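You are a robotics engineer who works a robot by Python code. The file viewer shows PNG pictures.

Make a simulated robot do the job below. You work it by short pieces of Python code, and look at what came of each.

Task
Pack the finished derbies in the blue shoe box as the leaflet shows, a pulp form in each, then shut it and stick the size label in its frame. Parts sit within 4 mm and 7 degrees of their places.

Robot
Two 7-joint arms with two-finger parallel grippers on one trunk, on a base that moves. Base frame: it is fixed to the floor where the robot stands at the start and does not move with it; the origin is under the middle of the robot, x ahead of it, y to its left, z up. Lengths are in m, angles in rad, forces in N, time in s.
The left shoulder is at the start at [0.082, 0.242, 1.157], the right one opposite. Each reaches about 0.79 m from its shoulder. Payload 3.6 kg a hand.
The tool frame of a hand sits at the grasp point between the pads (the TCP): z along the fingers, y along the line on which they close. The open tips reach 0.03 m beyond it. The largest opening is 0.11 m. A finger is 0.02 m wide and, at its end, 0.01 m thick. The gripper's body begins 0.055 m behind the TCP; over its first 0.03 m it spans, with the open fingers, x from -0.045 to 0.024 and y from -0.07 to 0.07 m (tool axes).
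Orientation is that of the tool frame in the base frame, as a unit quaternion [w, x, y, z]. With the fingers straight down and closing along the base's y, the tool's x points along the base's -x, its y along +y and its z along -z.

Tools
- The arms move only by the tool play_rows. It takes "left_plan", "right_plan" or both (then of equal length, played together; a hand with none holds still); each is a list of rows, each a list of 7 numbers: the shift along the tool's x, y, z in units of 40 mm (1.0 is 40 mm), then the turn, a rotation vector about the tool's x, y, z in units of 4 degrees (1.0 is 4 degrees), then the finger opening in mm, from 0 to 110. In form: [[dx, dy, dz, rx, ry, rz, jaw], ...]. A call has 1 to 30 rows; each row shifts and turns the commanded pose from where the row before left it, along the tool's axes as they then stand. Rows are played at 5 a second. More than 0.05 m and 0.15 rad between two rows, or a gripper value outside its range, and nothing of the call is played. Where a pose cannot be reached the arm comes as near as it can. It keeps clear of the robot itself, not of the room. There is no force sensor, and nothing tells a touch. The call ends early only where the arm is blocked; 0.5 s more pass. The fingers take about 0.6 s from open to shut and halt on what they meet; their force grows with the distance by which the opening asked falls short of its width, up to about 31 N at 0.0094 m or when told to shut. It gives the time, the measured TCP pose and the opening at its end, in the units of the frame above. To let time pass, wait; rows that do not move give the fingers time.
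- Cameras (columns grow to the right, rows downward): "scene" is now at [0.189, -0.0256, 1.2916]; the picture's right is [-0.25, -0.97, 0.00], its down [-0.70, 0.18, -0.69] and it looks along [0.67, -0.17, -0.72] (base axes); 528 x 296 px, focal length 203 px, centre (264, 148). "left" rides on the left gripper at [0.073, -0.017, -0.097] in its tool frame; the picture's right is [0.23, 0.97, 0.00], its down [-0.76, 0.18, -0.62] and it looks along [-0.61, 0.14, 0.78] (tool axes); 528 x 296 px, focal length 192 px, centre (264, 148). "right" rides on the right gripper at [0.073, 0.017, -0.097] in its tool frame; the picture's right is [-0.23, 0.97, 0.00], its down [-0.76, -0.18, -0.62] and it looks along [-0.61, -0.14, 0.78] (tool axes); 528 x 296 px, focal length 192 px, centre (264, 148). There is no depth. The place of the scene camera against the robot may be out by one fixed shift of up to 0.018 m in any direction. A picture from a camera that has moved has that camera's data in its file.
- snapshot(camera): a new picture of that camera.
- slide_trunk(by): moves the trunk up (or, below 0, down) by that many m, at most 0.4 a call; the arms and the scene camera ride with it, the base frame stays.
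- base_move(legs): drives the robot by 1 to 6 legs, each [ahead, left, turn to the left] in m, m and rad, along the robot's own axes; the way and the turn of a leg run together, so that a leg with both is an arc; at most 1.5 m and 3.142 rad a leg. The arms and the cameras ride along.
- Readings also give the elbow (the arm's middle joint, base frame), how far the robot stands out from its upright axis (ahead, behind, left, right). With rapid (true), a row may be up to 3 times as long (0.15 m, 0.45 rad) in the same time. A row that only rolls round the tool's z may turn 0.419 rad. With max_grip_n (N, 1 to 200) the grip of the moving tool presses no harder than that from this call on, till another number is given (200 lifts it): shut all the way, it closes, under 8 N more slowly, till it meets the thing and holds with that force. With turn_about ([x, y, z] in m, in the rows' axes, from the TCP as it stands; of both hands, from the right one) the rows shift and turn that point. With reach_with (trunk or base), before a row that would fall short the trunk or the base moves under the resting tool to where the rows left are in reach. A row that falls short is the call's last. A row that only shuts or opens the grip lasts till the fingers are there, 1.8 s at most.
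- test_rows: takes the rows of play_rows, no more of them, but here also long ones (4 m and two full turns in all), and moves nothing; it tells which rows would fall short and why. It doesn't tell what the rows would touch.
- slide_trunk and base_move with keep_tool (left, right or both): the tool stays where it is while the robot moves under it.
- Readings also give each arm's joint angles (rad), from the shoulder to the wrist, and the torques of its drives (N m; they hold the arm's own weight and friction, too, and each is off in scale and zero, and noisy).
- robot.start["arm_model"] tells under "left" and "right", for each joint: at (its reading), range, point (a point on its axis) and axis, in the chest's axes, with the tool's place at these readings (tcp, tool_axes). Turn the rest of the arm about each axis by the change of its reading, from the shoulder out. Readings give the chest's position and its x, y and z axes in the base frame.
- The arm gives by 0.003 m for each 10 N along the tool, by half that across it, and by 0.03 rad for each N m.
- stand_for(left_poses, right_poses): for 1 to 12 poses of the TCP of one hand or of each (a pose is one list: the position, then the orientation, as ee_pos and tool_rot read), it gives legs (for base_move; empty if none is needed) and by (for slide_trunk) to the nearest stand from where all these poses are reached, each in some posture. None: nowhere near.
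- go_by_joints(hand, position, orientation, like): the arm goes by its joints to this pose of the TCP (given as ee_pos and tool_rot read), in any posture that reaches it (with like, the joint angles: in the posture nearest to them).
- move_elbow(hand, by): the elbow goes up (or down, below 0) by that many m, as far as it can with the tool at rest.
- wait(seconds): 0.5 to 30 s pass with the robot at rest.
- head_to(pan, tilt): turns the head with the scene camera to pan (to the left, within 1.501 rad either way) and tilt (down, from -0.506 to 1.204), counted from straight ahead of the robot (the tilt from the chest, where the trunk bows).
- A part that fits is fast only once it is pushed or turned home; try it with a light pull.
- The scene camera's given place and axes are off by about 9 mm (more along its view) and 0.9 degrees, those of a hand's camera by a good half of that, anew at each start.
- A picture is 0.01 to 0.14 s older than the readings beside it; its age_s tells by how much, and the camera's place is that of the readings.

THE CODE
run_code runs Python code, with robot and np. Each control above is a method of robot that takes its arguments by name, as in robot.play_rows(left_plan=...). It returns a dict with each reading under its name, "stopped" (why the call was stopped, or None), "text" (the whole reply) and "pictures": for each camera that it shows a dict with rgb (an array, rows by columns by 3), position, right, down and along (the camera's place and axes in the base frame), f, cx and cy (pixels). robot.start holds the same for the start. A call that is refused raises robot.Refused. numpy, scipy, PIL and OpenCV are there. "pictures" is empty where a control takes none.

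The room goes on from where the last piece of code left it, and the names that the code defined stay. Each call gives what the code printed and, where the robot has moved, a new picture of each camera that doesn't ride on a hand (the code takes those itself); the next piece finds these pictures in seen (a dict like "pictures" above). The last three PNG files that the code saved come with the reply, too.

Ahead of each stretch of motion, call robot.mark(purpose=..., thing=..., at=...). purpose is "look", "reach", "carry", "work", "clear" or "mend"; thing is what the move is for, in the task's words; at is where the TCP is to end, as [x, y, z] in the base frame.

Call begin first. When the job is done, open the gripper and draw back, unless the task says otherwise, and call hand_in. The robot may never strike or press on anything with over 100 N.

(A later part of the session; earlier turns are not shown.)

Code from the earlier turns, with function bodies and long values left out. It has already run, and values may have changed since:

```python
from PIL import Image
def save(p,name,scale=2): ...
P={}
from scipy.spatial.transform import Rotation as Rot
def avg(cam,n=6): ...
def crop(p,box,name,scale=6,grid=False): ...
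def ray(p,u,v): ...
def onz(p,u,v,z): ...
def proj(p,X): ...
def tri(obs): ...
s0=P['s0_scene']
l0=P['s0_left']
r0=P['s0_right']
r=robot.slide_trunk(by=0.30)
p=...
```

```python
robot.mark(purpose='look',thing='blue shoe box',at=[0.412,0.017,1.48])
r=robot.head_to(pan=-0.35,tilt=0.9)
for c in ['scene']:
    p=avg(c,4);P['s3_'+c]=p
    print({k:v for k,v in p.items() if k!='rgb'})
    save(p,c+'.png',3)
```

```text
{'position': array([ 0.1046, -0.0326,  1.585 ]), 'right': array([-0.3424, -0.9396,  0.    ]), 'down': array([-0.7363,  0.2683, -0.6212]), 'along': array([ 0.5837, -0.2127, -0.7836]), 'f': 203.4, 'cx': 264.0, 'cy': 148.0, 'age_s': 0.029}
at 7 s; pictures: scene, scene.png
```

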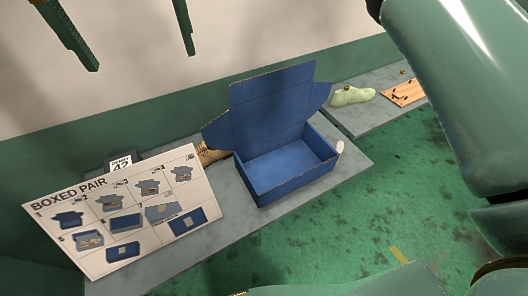

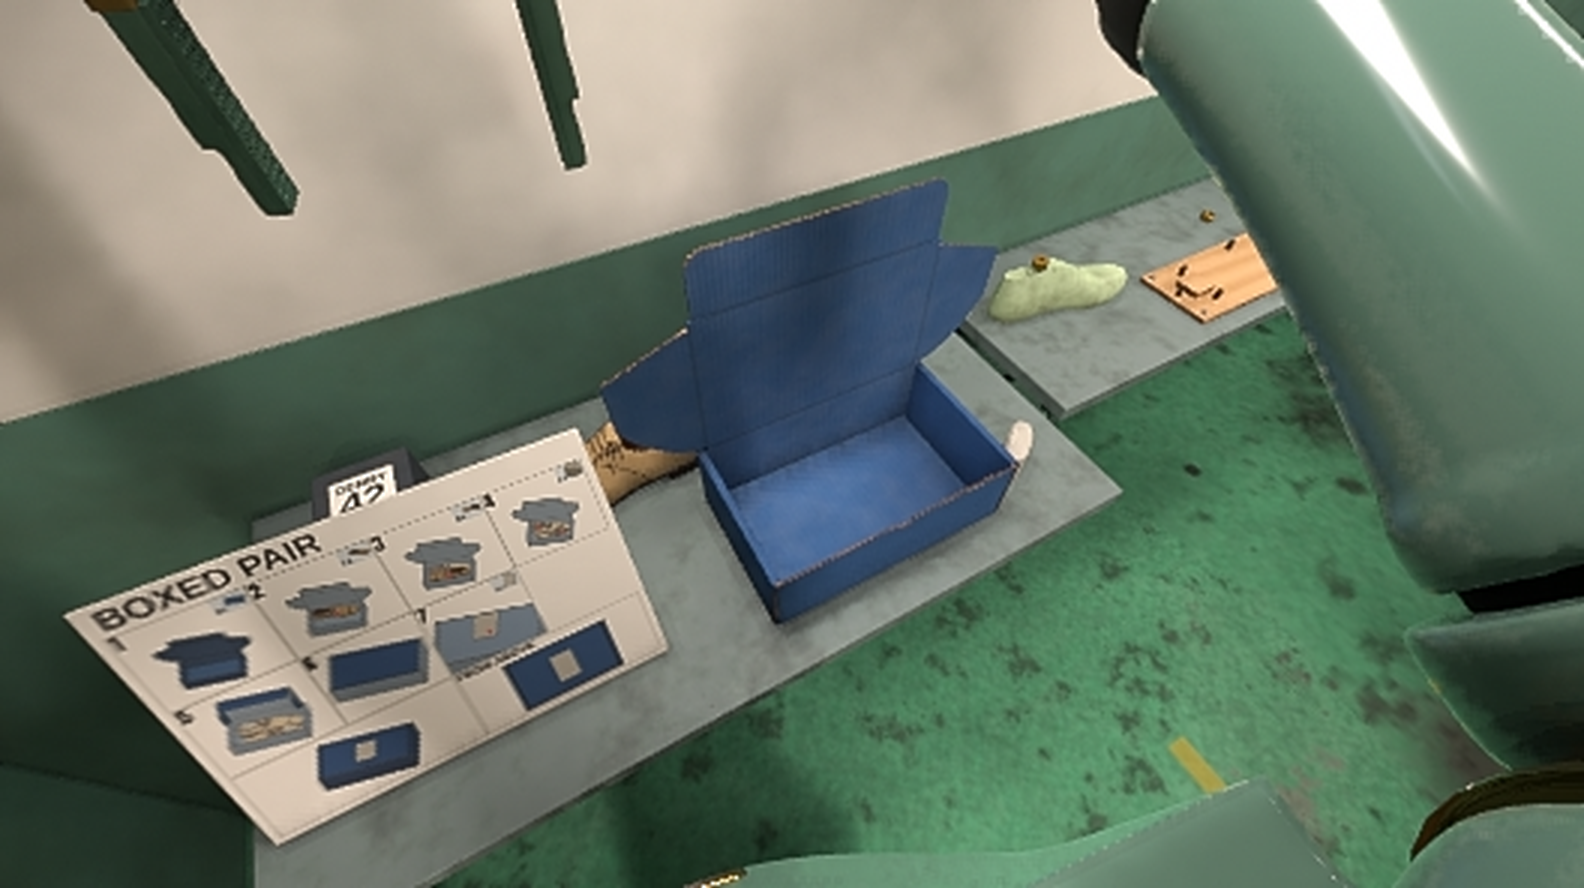

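```python
from scipy.optimize import least_squares
V={'s0':('scene',P['s0_scene']),'l0':('left',P['s0_left']),'r0':('right',P['s0_right']),'s1':('scene',P['s1']),'s2':('scene',P['s2_scene']),'l2':('left',P['s2_left']),'r2':('right',P['s2_right']),'s3':('scene',P['s3_scene'])}
OBS={
'lfBR':dict(s0=(666,663),l0=(773,136),s1=(1021,861),l2=(781,74),r2=(1356,121),s3=(667,651)),
'lfTR':dict(s0=(541,249),l0=(748,560),s1=(1154,419),s2=(1048,636),l2=(767,314),s3=(577,428)),
'lfTL':dict(l0=(1571,631),s1=(569,297),s2=(674,518),l2=(1226,342),s3=(63,615)),
'lfBL':dict(l0=(1374,180),s1=(519,646),s2=(632,746),l2=(1161,104),s3=(278,845)),
'bFLb':dict(s0=(846,640),l0=(568,55),r0=(1492,229),l2=(657,22),r2=(1226,135),s3=(779,624)),
'bFLt':dict(s0=(850,560),l0=(498,80),l2=(636,30),r2=(1293,159),s3=(776,587)),
'bFRt':dict(s0=(1245,411),r0=(988,500),r2=(912,299),s3=(1018,464)),
'bFRb':dict(s0=(1186,496),r0=(950,402),r2=(896,259),s3=(995,513)),
'tFR':dict(s0=(1375,488),r0=(696,412),r2=(727,270),s3=(1121,490)),
'tFL':dict(l0=(1515,5),s1=(405,744),s2=(566,821)),
'bBRi':dict(s0=(1029,369),l0=(187,332),l2=(388,216),s3=(904,416)),
'bBLi':dict(r0=(1403,469),r2=(1205,312)),
'wLt':dict(s0=(590,194),s2=(1092,620),r2=(1514,417),s3=(601,389),s1=(1228,388)),
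'wRt':dict(s0=(1211,92),l2=(97,312),s3=(997,247)),
'wRr':dict(s0=(1141,52),l2=(180,338),s3=(940,243)),
'wLr':dict(s0=(742,108),r2=(1409,480),s3=(688,329),s2=(1232,629)),
'thim':dict(s0=(1212,190),l2=(72,320),r2=(741,562),s3=(1040,262)),
'spot':dict(r0=(417,402),r2=(468,343),s3=(1191,469)),
'wall':dict(s1=(402,166),s2=(505,336),l2=(1503,564)),
't2FL':dict(r2=(752,382),s3=(1060,414),s0=(1256,382),l2=(138,90),r0=(735,543)),
'bBLt':dict(s0=(742,363),s1=(1275,614),r2=(1272,355),s3=(700,452)),
'bBRt':dict(s0=(1066,280),r2=(950,447),s3=(920,362),l2=(324,247)),
}
OBS={k:{v:(a/3,b/3) for v,(a,b) in o.items()} for k,o in OBS.items()}
CAMS=['scene','left','right']
CAL={c:np.zeros(8) for c in CAMS}
def camRT(p,cal):
    R=np.array([p['right'],p['down'],p['along']]).T
    u,_,vt=np.linalg.svd(R);R=u@vt
    return R@Rot.from_rotvec(cal[:3]).as_matrix(), np.array(p['position'])+R@cal[3:6]
def projc(p,cal,X):
    R,t=camRT(p,cal);Y=(np.asarray(X,float)-t)@R
    x=Y[...,:2]/Y[...,2:3]; r2=(x**2).sum(-1,keepdims=True)
    return x*(1+cal[7]*r2)*p['f']*(1+cal[6])+[p['cx'],p['cy']]
def rayc(p,cal,u,v):
    R,t=camRT(p,cal);xd=(np.array([u,v],float)-[p['cx'],p['cy']])/(p['f']*(1+cal[6]));x=xd.copy()
    for i in range(20): x=xd/(1+cal[7]*(x@x))
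    d=R@np.array([x[0],x[1],1]);return t,d/np.linalg.norm(d)
def BA(OBS,sf=0.02,sk=0.05,extra=None,verbose=True):
    names=list(OBS)
    X0=[tri([(V[v][1],*uv) for v,uv in OBS[n].items()])[0] for n in names]
    x0=np.concatenate([CAL[c] for c in CAMS]+X0)
    def res(x,full=False):
        cal={c:x[8*i:8*i+8] for i,c in enumerate(CAMS)};X=x[24:].reshape(-1,3);out=[];lab=[]
        for v,(c,p) in V.items():
            idx=[i for i,n in enumerate(names) if v in OBS[n]]
            if not idx: continue
            e=projc(p,cal[c],X[idx])-np.array([OBS[names[i]][v] for i in idx])
            out.append(e.ravel()/0.5);lab+=[(names[i],v,e[j]) for j,i in enumerate(idx)]
        if full: return lab
        for c in CAMS:
            s=1 if c=='scene' else 0.6
            out.append(cal[c]/np.array([0.012*s]*3+[0.009*s]*3+[sf,sk]))
        if extra: out.append(extra(cal,dict(zip(names,X))))
        return np.concatenate(out)
    s=least_squares(res,x0,loss='soft_l1',x_scale=0.01)
    x=s.x;lab=res(x,True)
    cal={c:x[8*i:8*i+8] for i,c in enumerate(CAMS)};X=dict(zip(names,x[24:].reshape(-1,3)))
    if verbose:
        print('rms',np.sqrt(np.mean([e@e for _,_,e in lab])),'cost',s.cost)
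        for c in CAMS: print(c,cal[c])
        print([(n,v,np.round(e,1)) for n,v,e in lab if np.hypot(*e)>1.2])
    return cal,X
cal,X=BA(OBS)
for k in X: print(k,X[k])
cal2,X2=BA(OBS,1e-5,1e-5)
for k in X2: print(k,X2[k])
```

```text
rms 1.2730465510058897 cost 56.332813240738254
scene [ 0.0064  0.0033 -0.0117  0.0064 -0.0035  0.0089 -0.0118 -0.002 ]
left [ 0.0011 -0.0046  0.0047  0.0007 -0.0065 -0.0067 -0.0048 -0.0007]
right [ 0.0064 -0.0015 -0.0093  0.0005  0.0009  0.0013 -0.0042  0.004 ]
[('bFLt', 's0', array([1.7, 0. ])), ('lfTR', 'l0', array([-0.6, 11.3])), ('bFLb', 'r2', array([-1.7,  0.1]))]
lfBR [0.409  0.0039 0.8452]
lfTR [0.5594 0.0279 1.106 ]
lfTL [0.4912 0.4426 1.1097]
lfBL [0.3409 0.4161 0.8526]
bFLb [ 0.3922 -0.1308  0.8485]
bFLt [ 0.3932 -0.1292  0.9586]
bFRt [ 0.4493 -0.4763  0.9627]
bFRb [ 0.4463 -0.4777  0.8561]
tFR [ 0.42   -0.6789  0.844 ]
tFL [0.24   0.4245 0.8445]
bBRi [ 0.6562 -0.4377  0.8518]
bBLi [ 0.6014 -0.1061  0.8518]
wLt [ 0.591  -0.0044  1.1221]
wRt [ 0.6775 -0.5349  1.1258]
wRr [ 0.6582 -0.433   1.1651]
wLr [ 0.6067 -0.1066  1.1617]
thim [ 0.8275 -0.7703  0.9543]
spot [ 0.7663 -1.6723  0.008 ]
wall [0.6924 1.0127 1.1012]
t2FL [ 0.5845 -0.6932  0.8376]
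bBLt [ 0.602  -0.0951  0.9625]
bBRt [ 0.6619 -0.4476  0.9603]
rms 1.3302949985959422 cost 59.28675120106751
scene [ 0.0039  0.0043 -0.0105  0.0065 -0.0036  0.0031 -0.     -0.    ]
left [ 0.0036 -0.005   0.0067  0.0003 -0.0074 -0.0075  0.      0.    ]
right [ 0.0091 -0.001  -0.0087  0.0016  0.0003  0.0024  0.      0.    ]
[('bFLt', 's0', array([1.6, 0. ])), ('lfTR', 'l0', array([-0.4, 11.9])), ('bFLb', 'r2', array([-1.7,  0.1]))]
lfBR [0.4069 0.0035 0.8474]
lfTR [0.557  0.0271 1.1067]
lfTL [0.4914 0.4416 1.1083]
lfBL [0.3409 0.4146 0.8526]
bFLb [ 0.3906 -0.1305  0.8491]
bFLt [ 0.3916 -0.1289  0.9592]
bFRt [ 0.4478 -0.4755  0.962 ]
bFRb [ 0.445  -0.4768  0.8555]
tFR [ 0.4187 -0.6765  0.8434]
tFL [0.24   0.4239 0.8439]
bBRi [ 0.6531 -0.436   0.8513]
bBLi [ 0.5996 -0.1059  0.8512]
wLt [ 0.588  -0.0051  1.123 ]
wRt [ 0.6745 -0.5331  1.1243]
wRr [ 0.6552 -0.4316  1.1641]
wLr [ 0.6044 -0.1068  1.1616]
thim [ 0.8242 -0.7677  0.9515]
spot [ 0.7718 -1.6802 -0.0123]
wall [0.6948 1.0108 1.0973]
t2FL [ 0.5821 -0.6908  0.8363]
bBLt [ 0.5996 -0.0956  0.9628]
bBRt [ 0.6595 -0.4466  0.959 ]
at 7 s; pictures: none, as the robot has not moved
```

```python
del OBS['lfTR']['l0']
cal,X=BA(OBS,0.002,0.002)
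CAL.update(cal)
TH=np.radians(9.2)
RT=Rot.from_euler('z',TH).as_matrix()
def T2B(p): return RT@np.asarray(p,float)
def B2T(p): return np.asarray(p,float)@RT
for k in X: print(k,B2T(X[k]))
def q2R(q): return Rot.from_quat([q[1],q[2],q[3],q[0]]).as_matrix()
def R2q(R):
    q=Rot.from_matrix(R).as_quat();return [float(q[3]),float(q[0]),float(q[1]),float(q[2])]
S={}
def upd(r):
    for k,v in r.items():
        if k not in('pictures','text'): S[k]=v
    return r
upd(r)
def pose(h): return np.array(S[h+'_ee_pos'],float),q2R(S[h+'_tool_rot'])
R0=np.diag([-1.,1,-1])
def Rz(d): return Rot.from_euler('z',d,degrees=True).as_matrix()
def Ry(d): return Rot.from_euler('y',d,degrees=True).as_matrix()
def Rx(d): return Rot.from_euler('x',d,degrees=True).as_matrix()
JAW={'left':110,'right':110}
def torows(p0,R0_,seq):
    rows=[];p,R=p0,R0_
    for (p1,R1,j) in seq:
        d=R.T@(p1-p)/0.04; w=Rot.from_matrix(R.T@R1).as_rotvec()/np.radians(4)
        rows.append([float(a) for a in d]+[float(a) for a in w]+[float(np.clip(j,0,110))]);p,R=p1,R1
    return rows
from scipy.ndimage import gaussian_filter1d
def path(p0,Ra,j0,wps,v=0.04,w=0.12,n=None,smooth=0.6,ease=True):
    # wps: (pos,R,jaw); dense polyline, rounded corners, eased ends
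    pts=[(np.array(p0,float),Ra,j0)]+[(np.array(a,float),b,c) for a,b,c in wps]
    L=[max(np.linalg.norm(b[0]-a[0])/v,Rot.from_matrix(a[1].T@b[1]).magnitude()/w,1e-3) for a,b in zip(pts,pts[1:])]
    cum=np.r_[0,np.cumsum(L)];tot=cum[-1]
    if n is None: n=max(1,int(np.ceil(tot+(1.5 if ease else 0))))
    vel=np.ones(n)
    if ease and n>=4: vel[0]=0.55;vel[-1]=0.35;vel[-2]=0.75
    s=np.cumsum(vel)/vel.sum()*tot
    def at(t):
        t=np.clip(t,0,tot);i=min(np.searchsorted(cum,t,side='right')-1,len(L)-1);f=(t-cum[i])/L[i];a,b=pts[i],pts[i+1]
        return a[0]+f*(b[0]-a[0]),a[1]@Rot.from_rotvec(f*Rot.from_matrix(a[1].T@b[1]).as_rotvec()).as_matrix(),a[2]+f*(b[2]-a[2])
    out=[]
    for t in s:
        p,R,j=at(t);h=min(smooth,t,tot-t)
        if h>0: p=np.mean([at(t+k*h)[0] for k in np.linspace(-1,1,7)],0)
        out.append((p,R,j))
    return out
def mkrows(h,wps,**k):
    p,R=pose(h);return torows(p,R,path(p,R,JAW[h],wps,**k))
def brief(r):
    print('t',r['t'],'stopped',r['stopped'])
    for h in('left','right'):
        print(h,'T',B2T(r[h+'_ee_pos']),'open',r[h+'_opening'],'q',r[h+'_joint angles'],'elbT',B2T(r[h+'_elbow']))
    extra=[l for l in r['text'].split('\n') if not any(l.startswith(s) for s in('t:','left_','right_','trunk travel','robot x','stands','chest','head pan'))]
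    if extra: print(extra)
def play(left=None,right=None,**k):
    n=max(len(left or []),len(right or []))
    def pad(rows): return rows+[[0,0,0,0,0,0,rows[-1][6]]]*(n-len(rows))
    if left: left=pad(left)
    if right: right=pad(right)
    for i in range(0,n,30):
        a={}
        if left: a['left_plan']=left[i:i+30]
        if right: a['right_plan']=right[i:i+30]
        r=upd(robot.play_rows(**a,**k))
        if left: JAW['left']=a['left_plan'][-1][6]
        if right: JAW['right']=a['right_plan'][-1][6]
        if r['stopped']: break
    brief(r);return r
def test(left=None,right=None):
    a={}
    n=max(len(left or []),len(right or []))
    def pad(rows): return rows+[[0,0,0,0,0,0,rows[-1][6]]]*(n-len(rows))
    if left:a['left_plan']=pad(left)
    if right:a['right_plan']=pad(right)
    r=robot.test_rows(**a);print(n,'rows:',r['text']);return r
# leaflet frame
ex=X['lfBR']-X['lfBL']+X['lfTR']-X['lfTL'];ex/=np.linalg.norm(ex)
ey=X['lfTR']-X['lfBR']+X['lfTL']-X['lfBL'];ey-=ex*(ey@ex);ey/=np.linalg.norm(ey);en=np.cross(ex,ey)
print(ex,ey,en)
CAMT={'left':(np.array([0.073,-0.017,-0.097]),np.array([[0.23,0.97,0],[-0.76,0.18,-0.62],[-0.61,0.14,0.78]]).T),'right':(np.array([0.073,0.017,-0.097]),np.array([[-0.23,0.97,0],[-0.76,-0.18,-0.62],[-0.61,-0.14,0.78]]).T)}
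for h in CAMT:
    u,_,vt=np.linalg.svd(CAMT[h][1]);CAMT[h]=(CAMT[h][0],u@vt)
Rc=np.array([-ex,ey,-en]).T
Rt=Rc@CAMT['left'][1].T
pc=X['lfBL']+ex*0.245+ey*0.275+en*0.175
pt=pc-Rt@CAMT['left'][0]
print(pt,Rt)
for y in(-0.065,0.065):
    for x,z in((-0.01,0.03),(-0.045,-0.055)):
        q=pt+Rt@np.array([x,y,z])-X['lfBL'];print(q@ex,q@ey,q@en)
rows=mkrows('left',[(pt+en*0.09+np.array([0,0,0.02]),Rt,110),(pt,Rt,110)])
r=test(left=rows);print(r.keys())
```

```text
rms 0.47357540163268425 cost 34.61295502044179
scene [ 0.0034  0.0041 -0.0109  0.0064 -0.0041  0.0037 -0.0018 -0.    ]
left [ 0.0032 -0.0055  0.0061  0.0012 -0.0077 -0.0077  0.0002  0.0002]
right [ 0.0094 -0.001  -0.0089  0.002   0.0007  0.0016  0.0002  0.0004]
[('bFLt', 's0', array([1.5, 0.1])), ('bFLb', 'r2', array([-1.7,  0.1]))]
lfBR [ 0.402  -0.0614  0.8481]
lfTR [ 0.5543 -0.0624  1.1075]
lfTL [0.5554 0.3577 1.1083]
lfBL [0.4027 0.3552 0.8522]
bFLb [ 0.3646 -0.1908  0.8496]
bFLt [ 0.3658 -0.1894  0.9597]
bFRt [ 0.366  -0.5406  0.9627]
bFRb [ 0.3629 -0.5414  0.8562]
tFR [ 0.3051 -0.7343  0.8441]
tFL [0.3045 0.3804 0.8436]
bBRi [ 0.5752 -0.5347  0.8514]
bBLi [ 0.5748 -0.2001  0.8518]
wLt [ 0.5794 -0.0988  1.1235]
wRt [ 0.5806 -0.6337  1.1248]
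wRr [ 0.5777 -0.5302  1.1645]
wLr [ 0.5793 -0.2019  1.1622]
thim [ 0.691  -0.8893  0.9521]
spot [ 0.4917 -1.7778 -0.0075]
wall [0.8463 0.886  1.0976]
t2FL [ 0.4642 -0.7746  0.8369]
bBLt [ 0.5763 -0.1899  0.9635]
bBRt [ 0.5795 -0.5459  0.9595]
[ 0.1579 -0.9874 -0.0059] [0.5037 0.0754 0.8606] [-0.8493 -0.1388  0.5093]
[0.4724 0.1863 1.1125] [[-0.9352  0.0575  0.3493]
 [ 0.0847  0.9944  0.0632]
 [-0.3438  0.0887 -0.9349]]
0.3105340920169392 0.2502521569956876 0.032119535799504106
0.31870351522938417 0.32989254818659536 0.07729329605183584
0.183997099847198 0.27368228729887156 0.013696218872016074
0.192166523059643 0.35332267848977933 0.0588699791243478
13 rows: every row is in reach
dict_keys(['stopped', 'text', 'every row is in reach', 'pictures'])
at 7 s; pictures: scene
```

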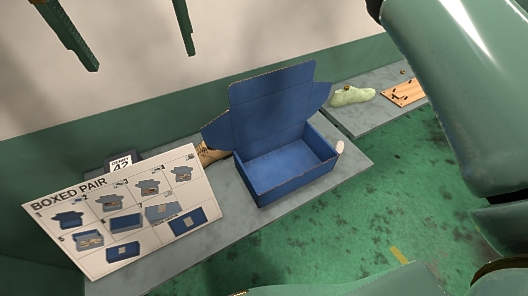

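```python
pt=pt+en*0.01
robot.mark(purpose='look',thing='leaflet',at=list(pt))
r=play(left=mkrows('left',[(pt+en*0.05-ey*0.05,Rt,110)]))
def shot(name,cam,n=4):
    p=avg(cam,n);P[name]=p;V[name]=(cam,p);return p
p=shot('l4','left',8)
Image.fromarray(p['rgb']).rotate(180).resize((528*3,296*3),Image.LANCZOS).save('a.png')
```

```text
t 10.2 stopped None
left T [0.4152 0.1104 1.1   ] open 0.1101 q [1.52, 0.632, -2.161, 2.04, 1.187, -1.335, 2.011] elbT [0.3505 0.3562 1.4311]
right T [ 0.1574 -0.5886  1.4319] open 0.1101 q [1.775, 0.073, 1.206, 1.81, 0.414, 2.36, 0.302] elbT [ 0.2774 -0.3384  1.5309]
["left joints allow a turn about the tool's z of: [5.236, -1.047]"]
at 10 s; pictures: scene, a.png
```

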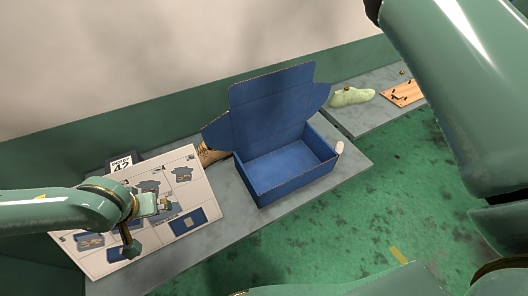

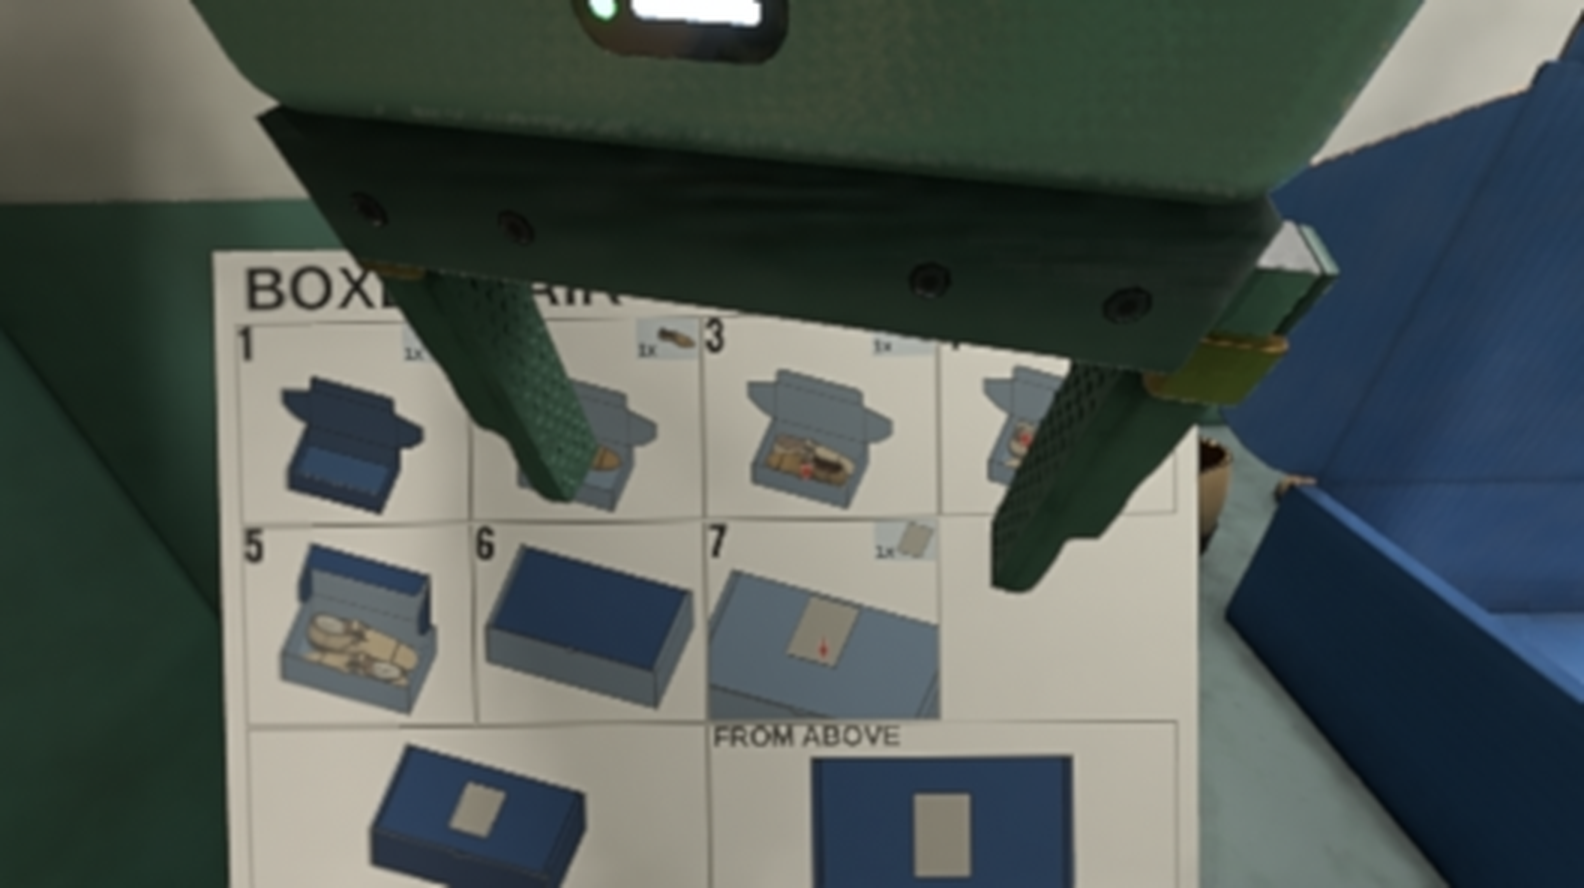

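```python
def avgf(cam,n=16):
    ps=[robot.snapshot(camera=cam)['pictures'][cam] for i in range(n)]
    return np.mean([q['rgb'].astype(float) for q in ps],0)
F4=avgf('left',16)
def sharpen(img,s=0.9,k=0.01,up=1):
    img=np.pad(img,((16,16),(16,16),(0,0)),mode='reflect')
    H,W=img.shape[:2];fy=np.fft.fftfreq(H)[:,None];fx=np.fft.fftfreq(W)[None]
    G=np.exp(-2*np.pi**2*s*s*(fx**2+fy**2));Wn=G*(1+k)/(G*G+k)
    out=np.stack([np.real(np.fft.ifft2(np.fft.fft2(img[...,c])*Wn)) for c in range(3)],-1)
    return out[16:-16,16:-16]
def big(img,box,scale,gain=1.3):
    x0,y0,x1,y1=box
    im=np.clip(img[y0:y1,x0:x1]*gain,0,255).astype(np.uint8)
    return Image.fromarray(im).resize(((x1-x0)*scale,(y1-y0)*scale),Image.LANCZOS)
D=sharpen(F4,0.75,0.01)[::-1,::-1]
big(D,(85,175,155,243),16).save('a.png')
big(D,(240,112,310,175),16).save('b.png')
```

```text
at 10 s; pictures: a.png, b.png
```

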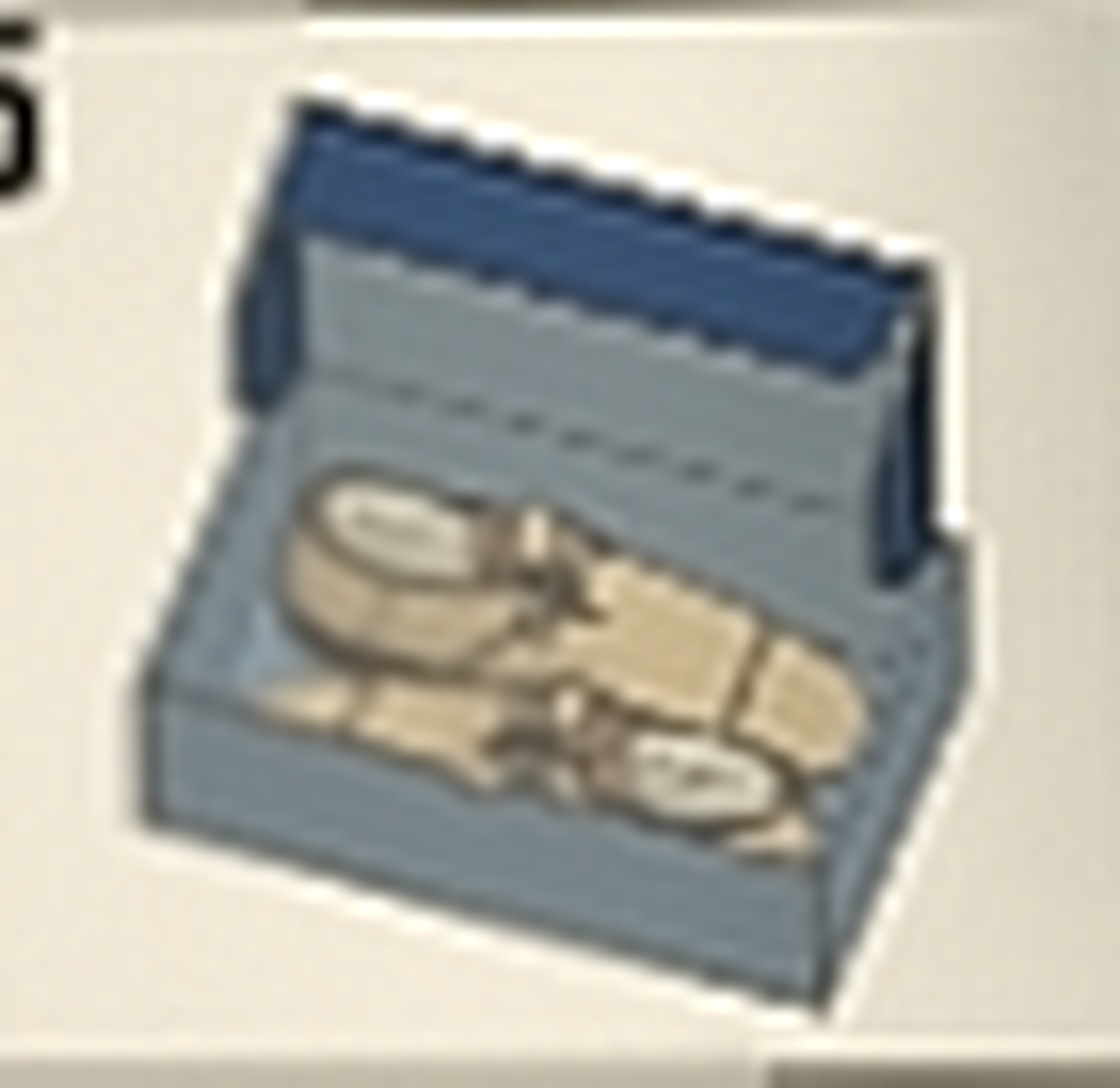

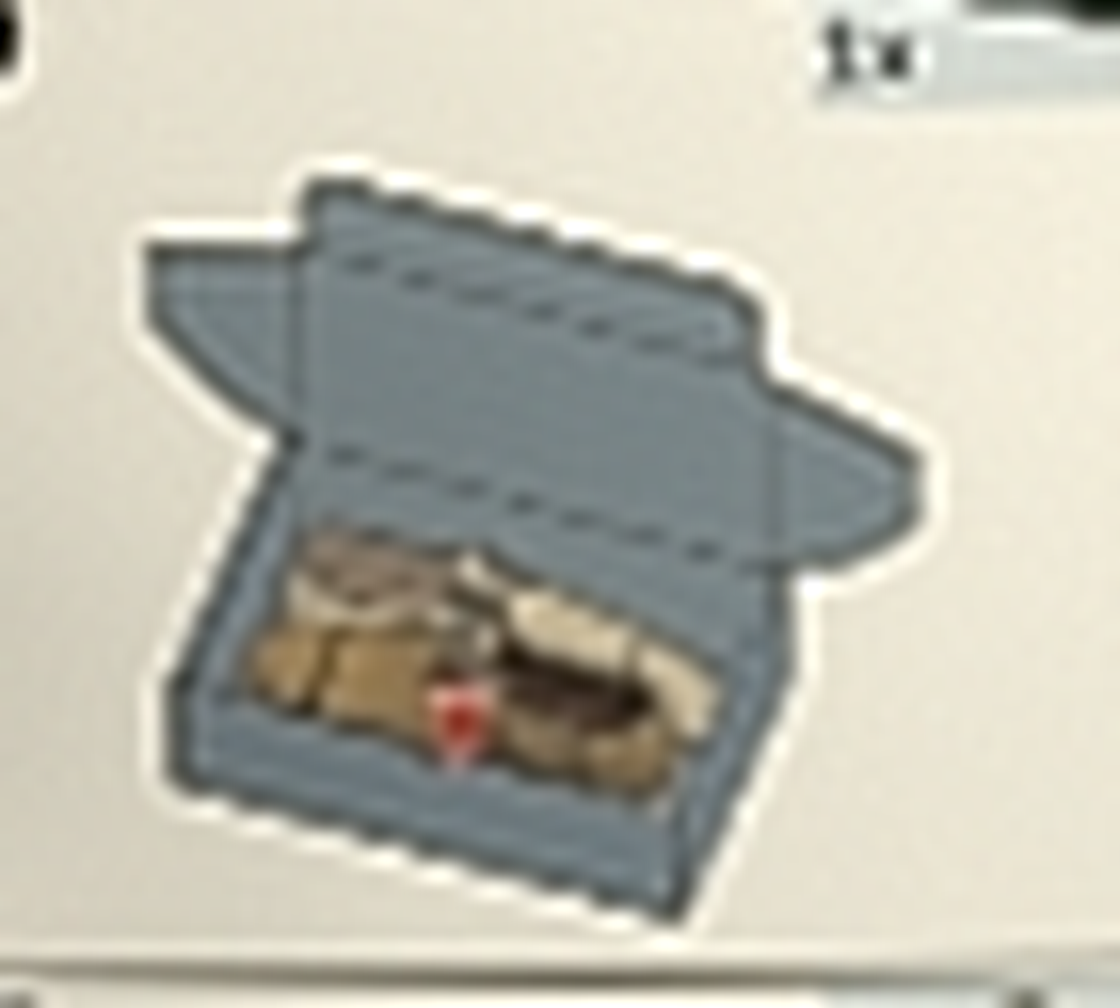

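```python
pc=X['lfBL']+ex*0.155+ey*0.235+en*0.183
pt=pc-Rt@CAMT['left'][0]
robot.mark(purpose='look',thing='leaflet',at=list(pt))
r=play(left=mkrows('left',[(pt,Rt,110)]))
p=shot('l5','left',4)
F5=avgf('left',24)
D=sharpen(F5,0.72,0.008)[::-1,::-1]
big(D,(0,0,528,296),3,1.1).save('a.png')
```

```text
t 11.6 stopped None
left T [0.4704 0.199  1.0823] open 0.1101 q [1.504, 0.867, -2.15, 1.908, 1.138, -1.108, 1.623] elbT [0.3166 0.4193 1.4243]
right T [ 0.1558 -0.5892  1.4316] open 0.1101 q [1.791, 0.075, 1.203, 1.801, 0.398, 2.361, 0.302] elbT [ 0.2762 -0.3385  1.5327]
["left joints allow a turn about the tool's z of: [4.712, -1.396]"]
at 12 s; pictures: scene, a.png
```

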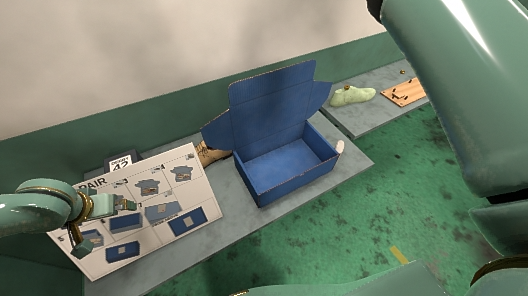

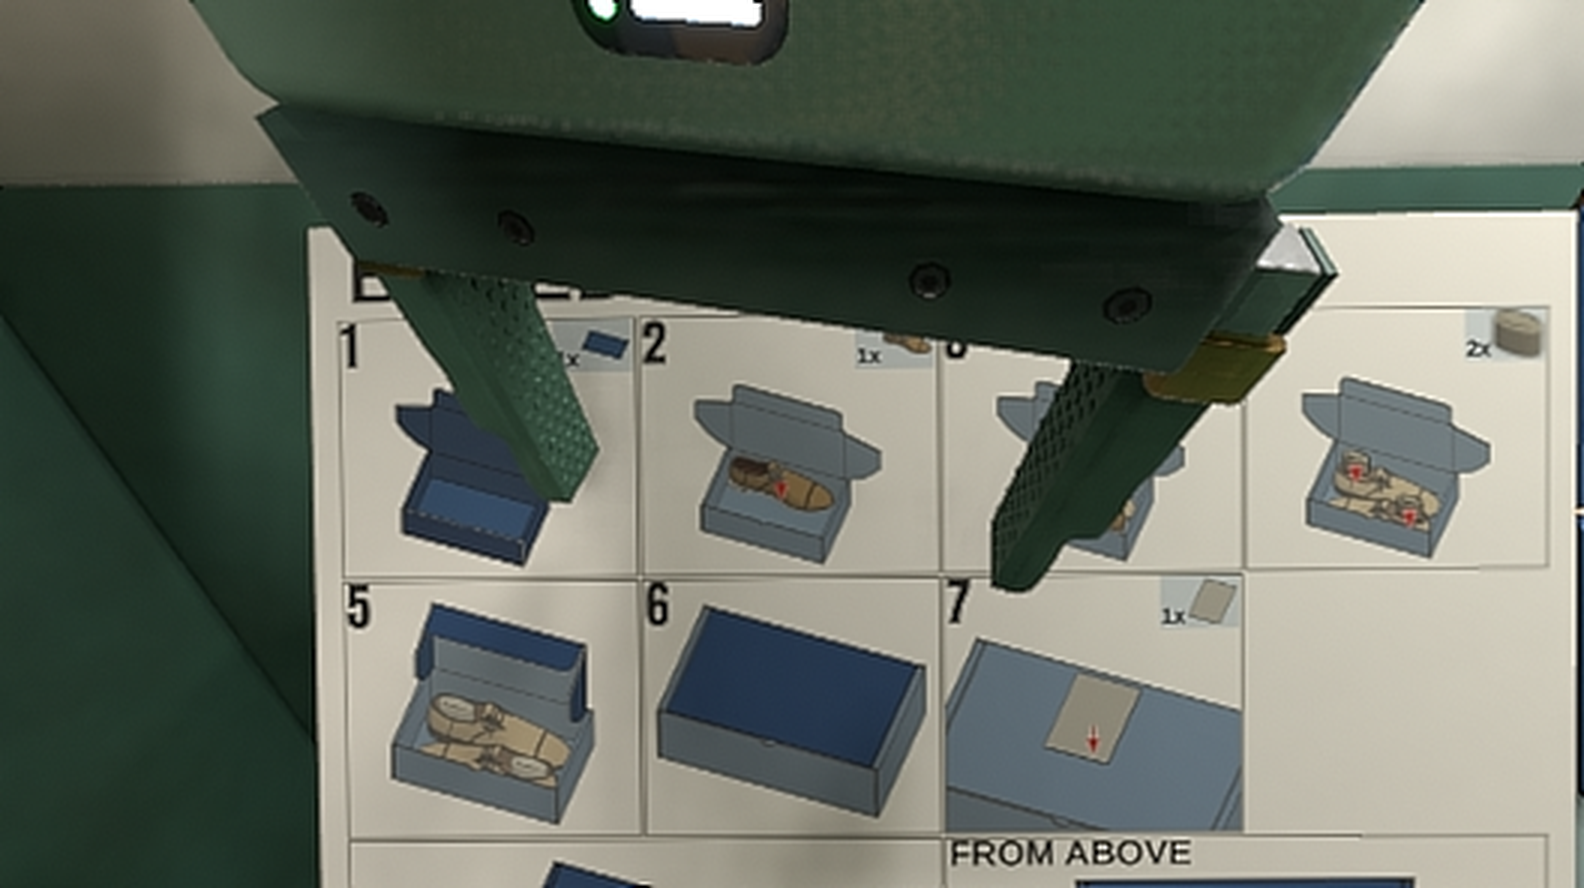

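```python
D5=D
big(D,(225,122,300,192),16,1.4).save('a.png')
big(D,(428,100,518,190),13,1.4).save('b.png')
big(D,(125,197,205,279),15,1.4).save('c.png')
```

```text
at 12 s; pictures: a.png, b.png, c.png
```

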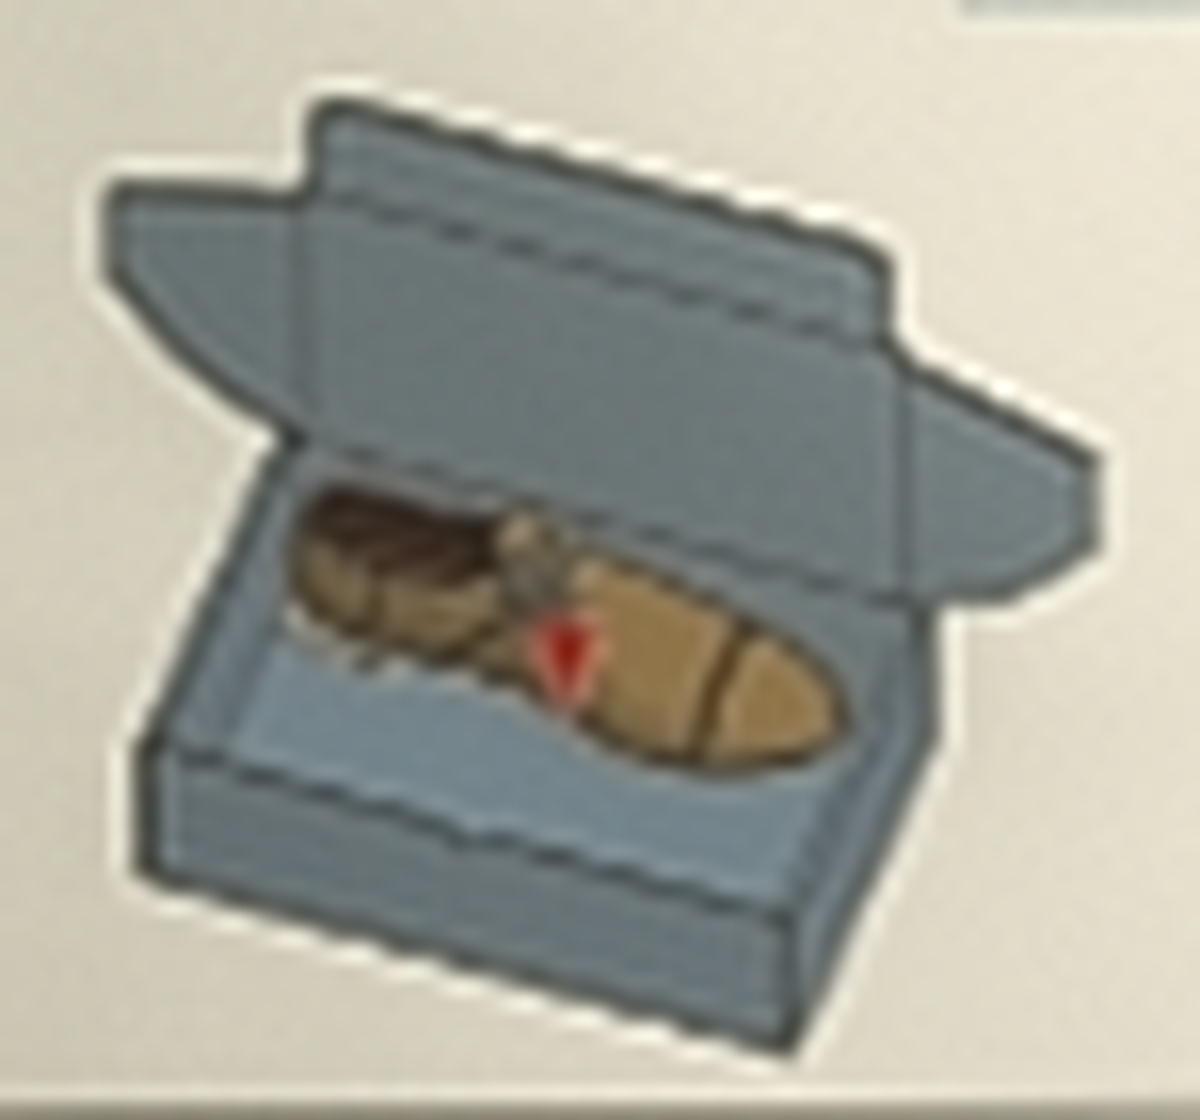

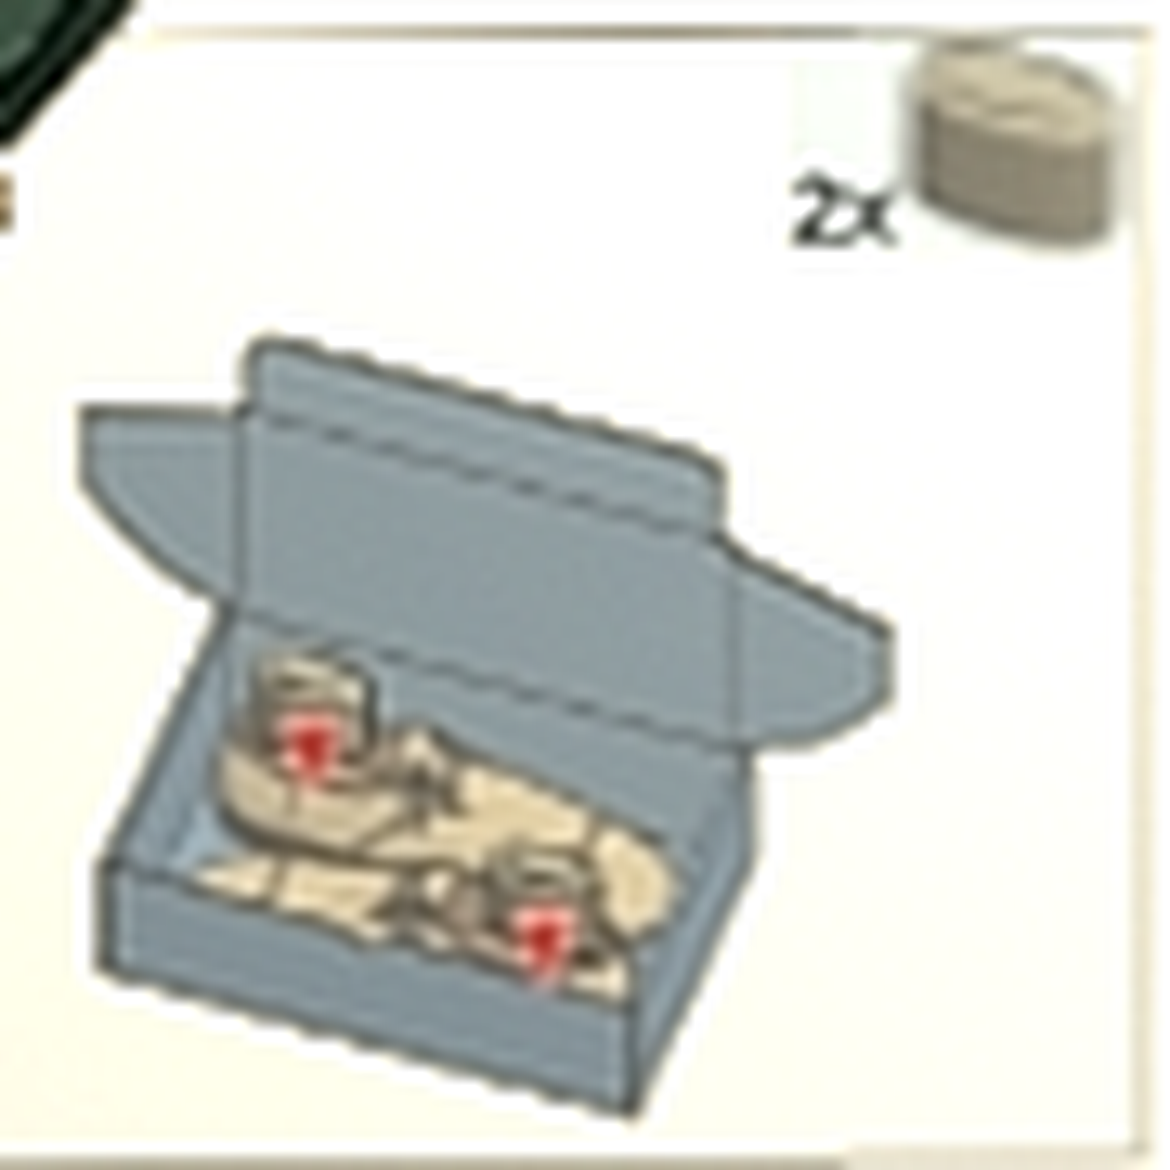

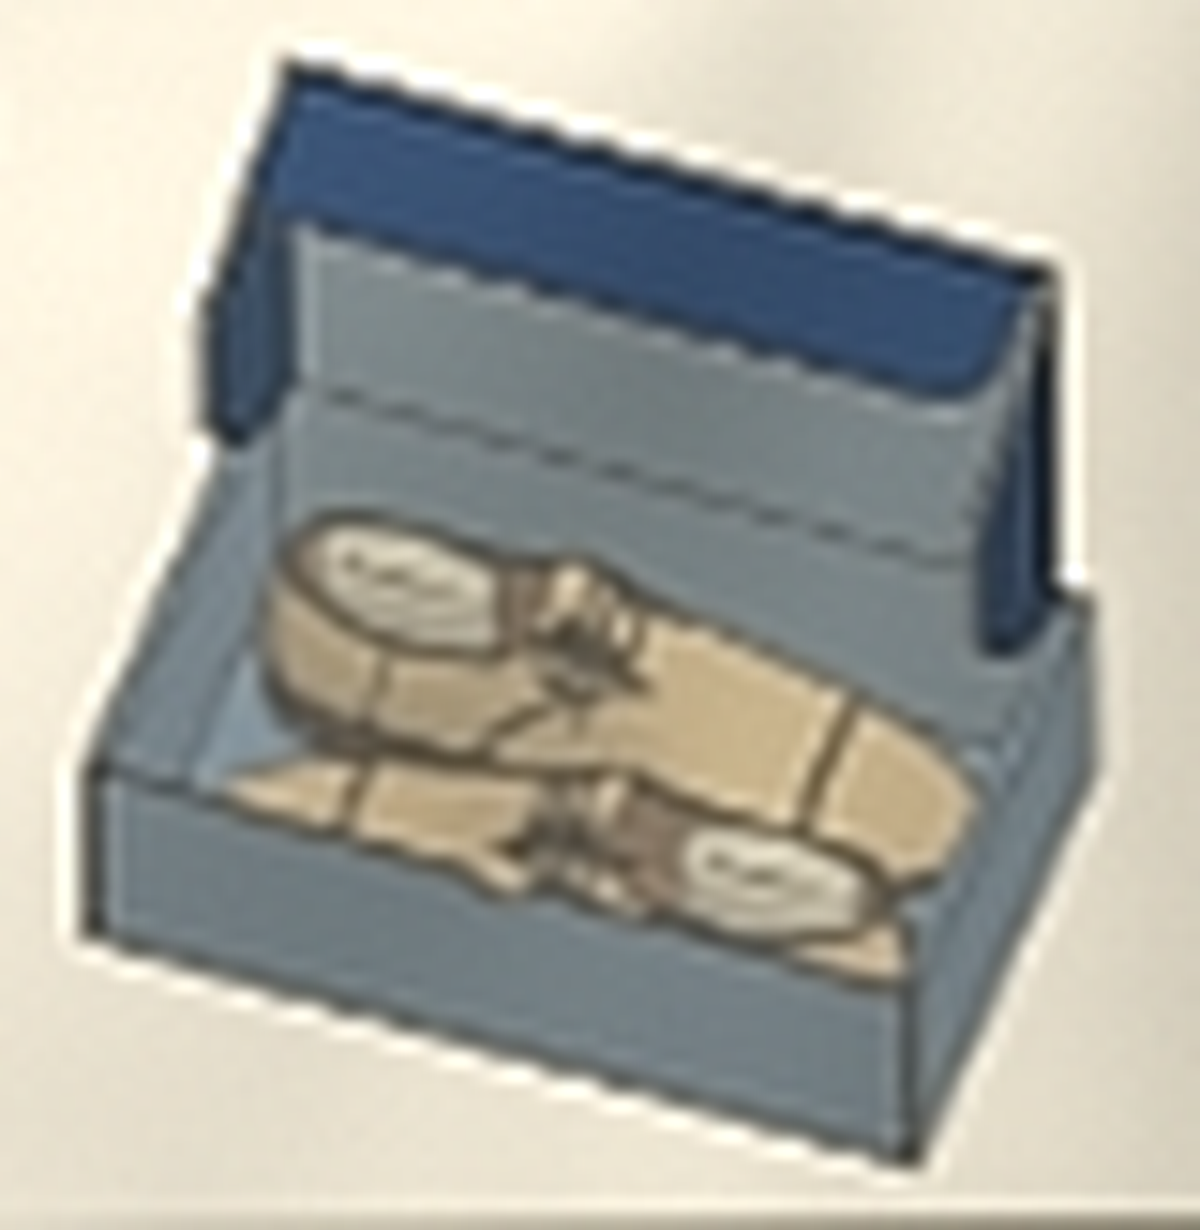

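```python
AM=robot.start['arm_model']
def chest():
    return np.array(S['chest position'],float),np.array(S['chest axes'],float).T
def fk(h,q,ch=None,full=False):
    m=AM[h];R=np.eye(3);t=np.zeros(3);pts=[];axs=[]
    for i in range(7):
        a=np.array(m['axis'][i]);a=a/np.linalg.norm(a);p=np.array(m['point'][i])
        pts.append(R@p+t);axs.append(R@a)
        Ri=Rot.from_rotvec(a*(q[i]-m['at'][i])).as_matrix()
        t=R@(p-Ri@p)+t;R=R@Ri
    cp,cR=ch or chest()
    tcp=cp+cR@(R@np.array(m['tcp'])+t);Rt=cR@R@np.array(m['tool_axes']).T
    if full: return tcp,Rt,np.array([cp+cR@p for p in pts]),np.array([cR@a for a in axs])
    return tcp,Rt
for h in('left','right'):
    p,R,pts,axs=fk(h,S[h+'_joint angles'],full=True);print(p,pose(h)[0],Rot.from_matrix(R.T@pose(h)[1]).magnitude())
    print(np.linalg.norm(np.diff(pts,axis=0),axis=1),np.linalg.norm(pts[5]-p),np.linalg.norm(pts[1]-pts[3]),np.linalg.norm(pts[5]-pts[3]))
def RD(yaw=0,fwd=0,side=0):
    # table frame: fingers down, yaw about vertical, then leaned: fwd>0 fingers point ahead, side>0 fingers point left
    return RT@Ry(-fwd)@Rx(side)@Rz(yaw)@R0
def PQ(pT,R): return [float(a) for a in T2B(pT)]+R2q(R)
print(robot.stand_for(right_poses=[PQ([0.68,-0.47,0.93],RD(90)),PQ([0.68,-0.47,1.38],RD(90))])['text'])
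print(robot.stand_for(left_poses=[PQ([0.68,-0.1,0.93],RD(-90)),PQ([0.68,-0.1,1.38],RD(-90))])['text'])
print(robot.stand_for(left_poses=[PQ([0.95,-0.1,0.93],RD(-90))])['text'])
print(S['stands out'],S['chest position'])
```

```text
[0.4322 0.2705 1.0826] [0.4325 0.2716 1.0823] 0.0025627314637856656
[0.068  0.0936 0.2203 0.0966 0.1959 0.055 ] 0.19006243132279246 0.3133006724728374 0.2894677813862659
[ 0.2473 -0.5571  1.4309] [ 0.248  -0.5567  1.4316] 0.002740450055917312
[0.068  0.0937 0.2203 0.0966 0.1958 0.055 ] 0.19004512861594736 0.313369989539695 0.28944374081551666
legs: [[0.225, -0.075, 0.0], [0.0, 0.0, 0.524]]
by: -0.2
legs: [[0.15, -0.075, 0.0], [0.0, 0.0, -0.524]]
by: -0.1
legs: [[0.225, -0.075, 0.0], [0.0, 0.0, -1.047]]
by: -0.2
[0.456, 0.27, 0.54, 0.627] [0.0045, -0.0008, 1.4574]
at 12 s; pictures: scene
```

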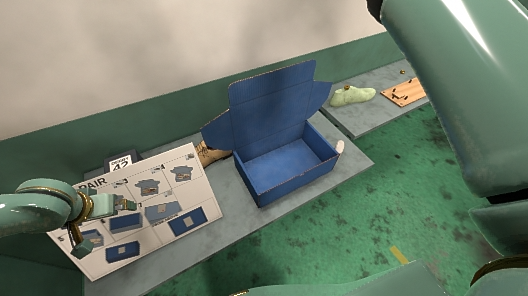

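```python
pl,Rl=pose('left')
L=mkrows('left',[(pl+np.array([-0.01,0,0.10]),Rl,110),(T2B([0.50,0.19,1.27]),RD(-45),110),(T2B([0.60,0.17,1.29]),RD(-90),110)])
Rr=mkrows('right',[(T2B([0.33,-0.62,1.40]),RD(90,0,10),110)])
t=test(L,Rr)
if t['every row is in reach']:
    robot.mark(purpose='look',thing='derbies and pulp forms behind the box',at=list(T2B([0.60,0.17,1.29])))
    r=play(L,Rr)
    save(shot('l6','left'),'a.png',3);save(shot('r6','right'),'b.png',3)
```

```text
17 rows: every row is in reach
at 12 s; pictures: scene
```

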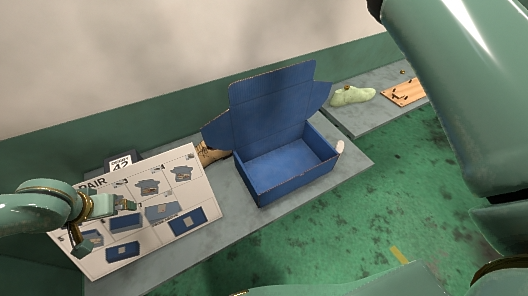

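```python
print(repr(t['every row is in reach']))
def ok(t): return 'every row is in reach' in t['text']
robot.mark(purpose='look',thing='derbies and pulp forms behind the box',at=list(T2B([0.60,0.17,1.29])))
r=play(L,Rr)
save(shot('l6','left'),'a.png',3);save(shot('r6','right'),'b.png',3)
```

```text
''
t 16.0 stopped None
left T [0.6006 0.1693 1.2917] open 0.1101 q [1.703, 0.557, -1.766, 1.094, 2.3, -1.822, -0.318] elbT [0.3582 0.3287 1.4971]
right T [ 0.3308 -0.6189  1.3985] open 0.1101 q [1.962, 0.201, 1.724, 1.035, 0.401, 2.173, -0.553] elbT [ 0.2471 -0.3764  1.5728]
["left joints allow a turn about the tool's z of: [3.142, -3.665]", "right joints allow a turn about the tool's z of: [4.014, -2.967]"]
at 16 s; pictures: scene, a.png, b.png
```

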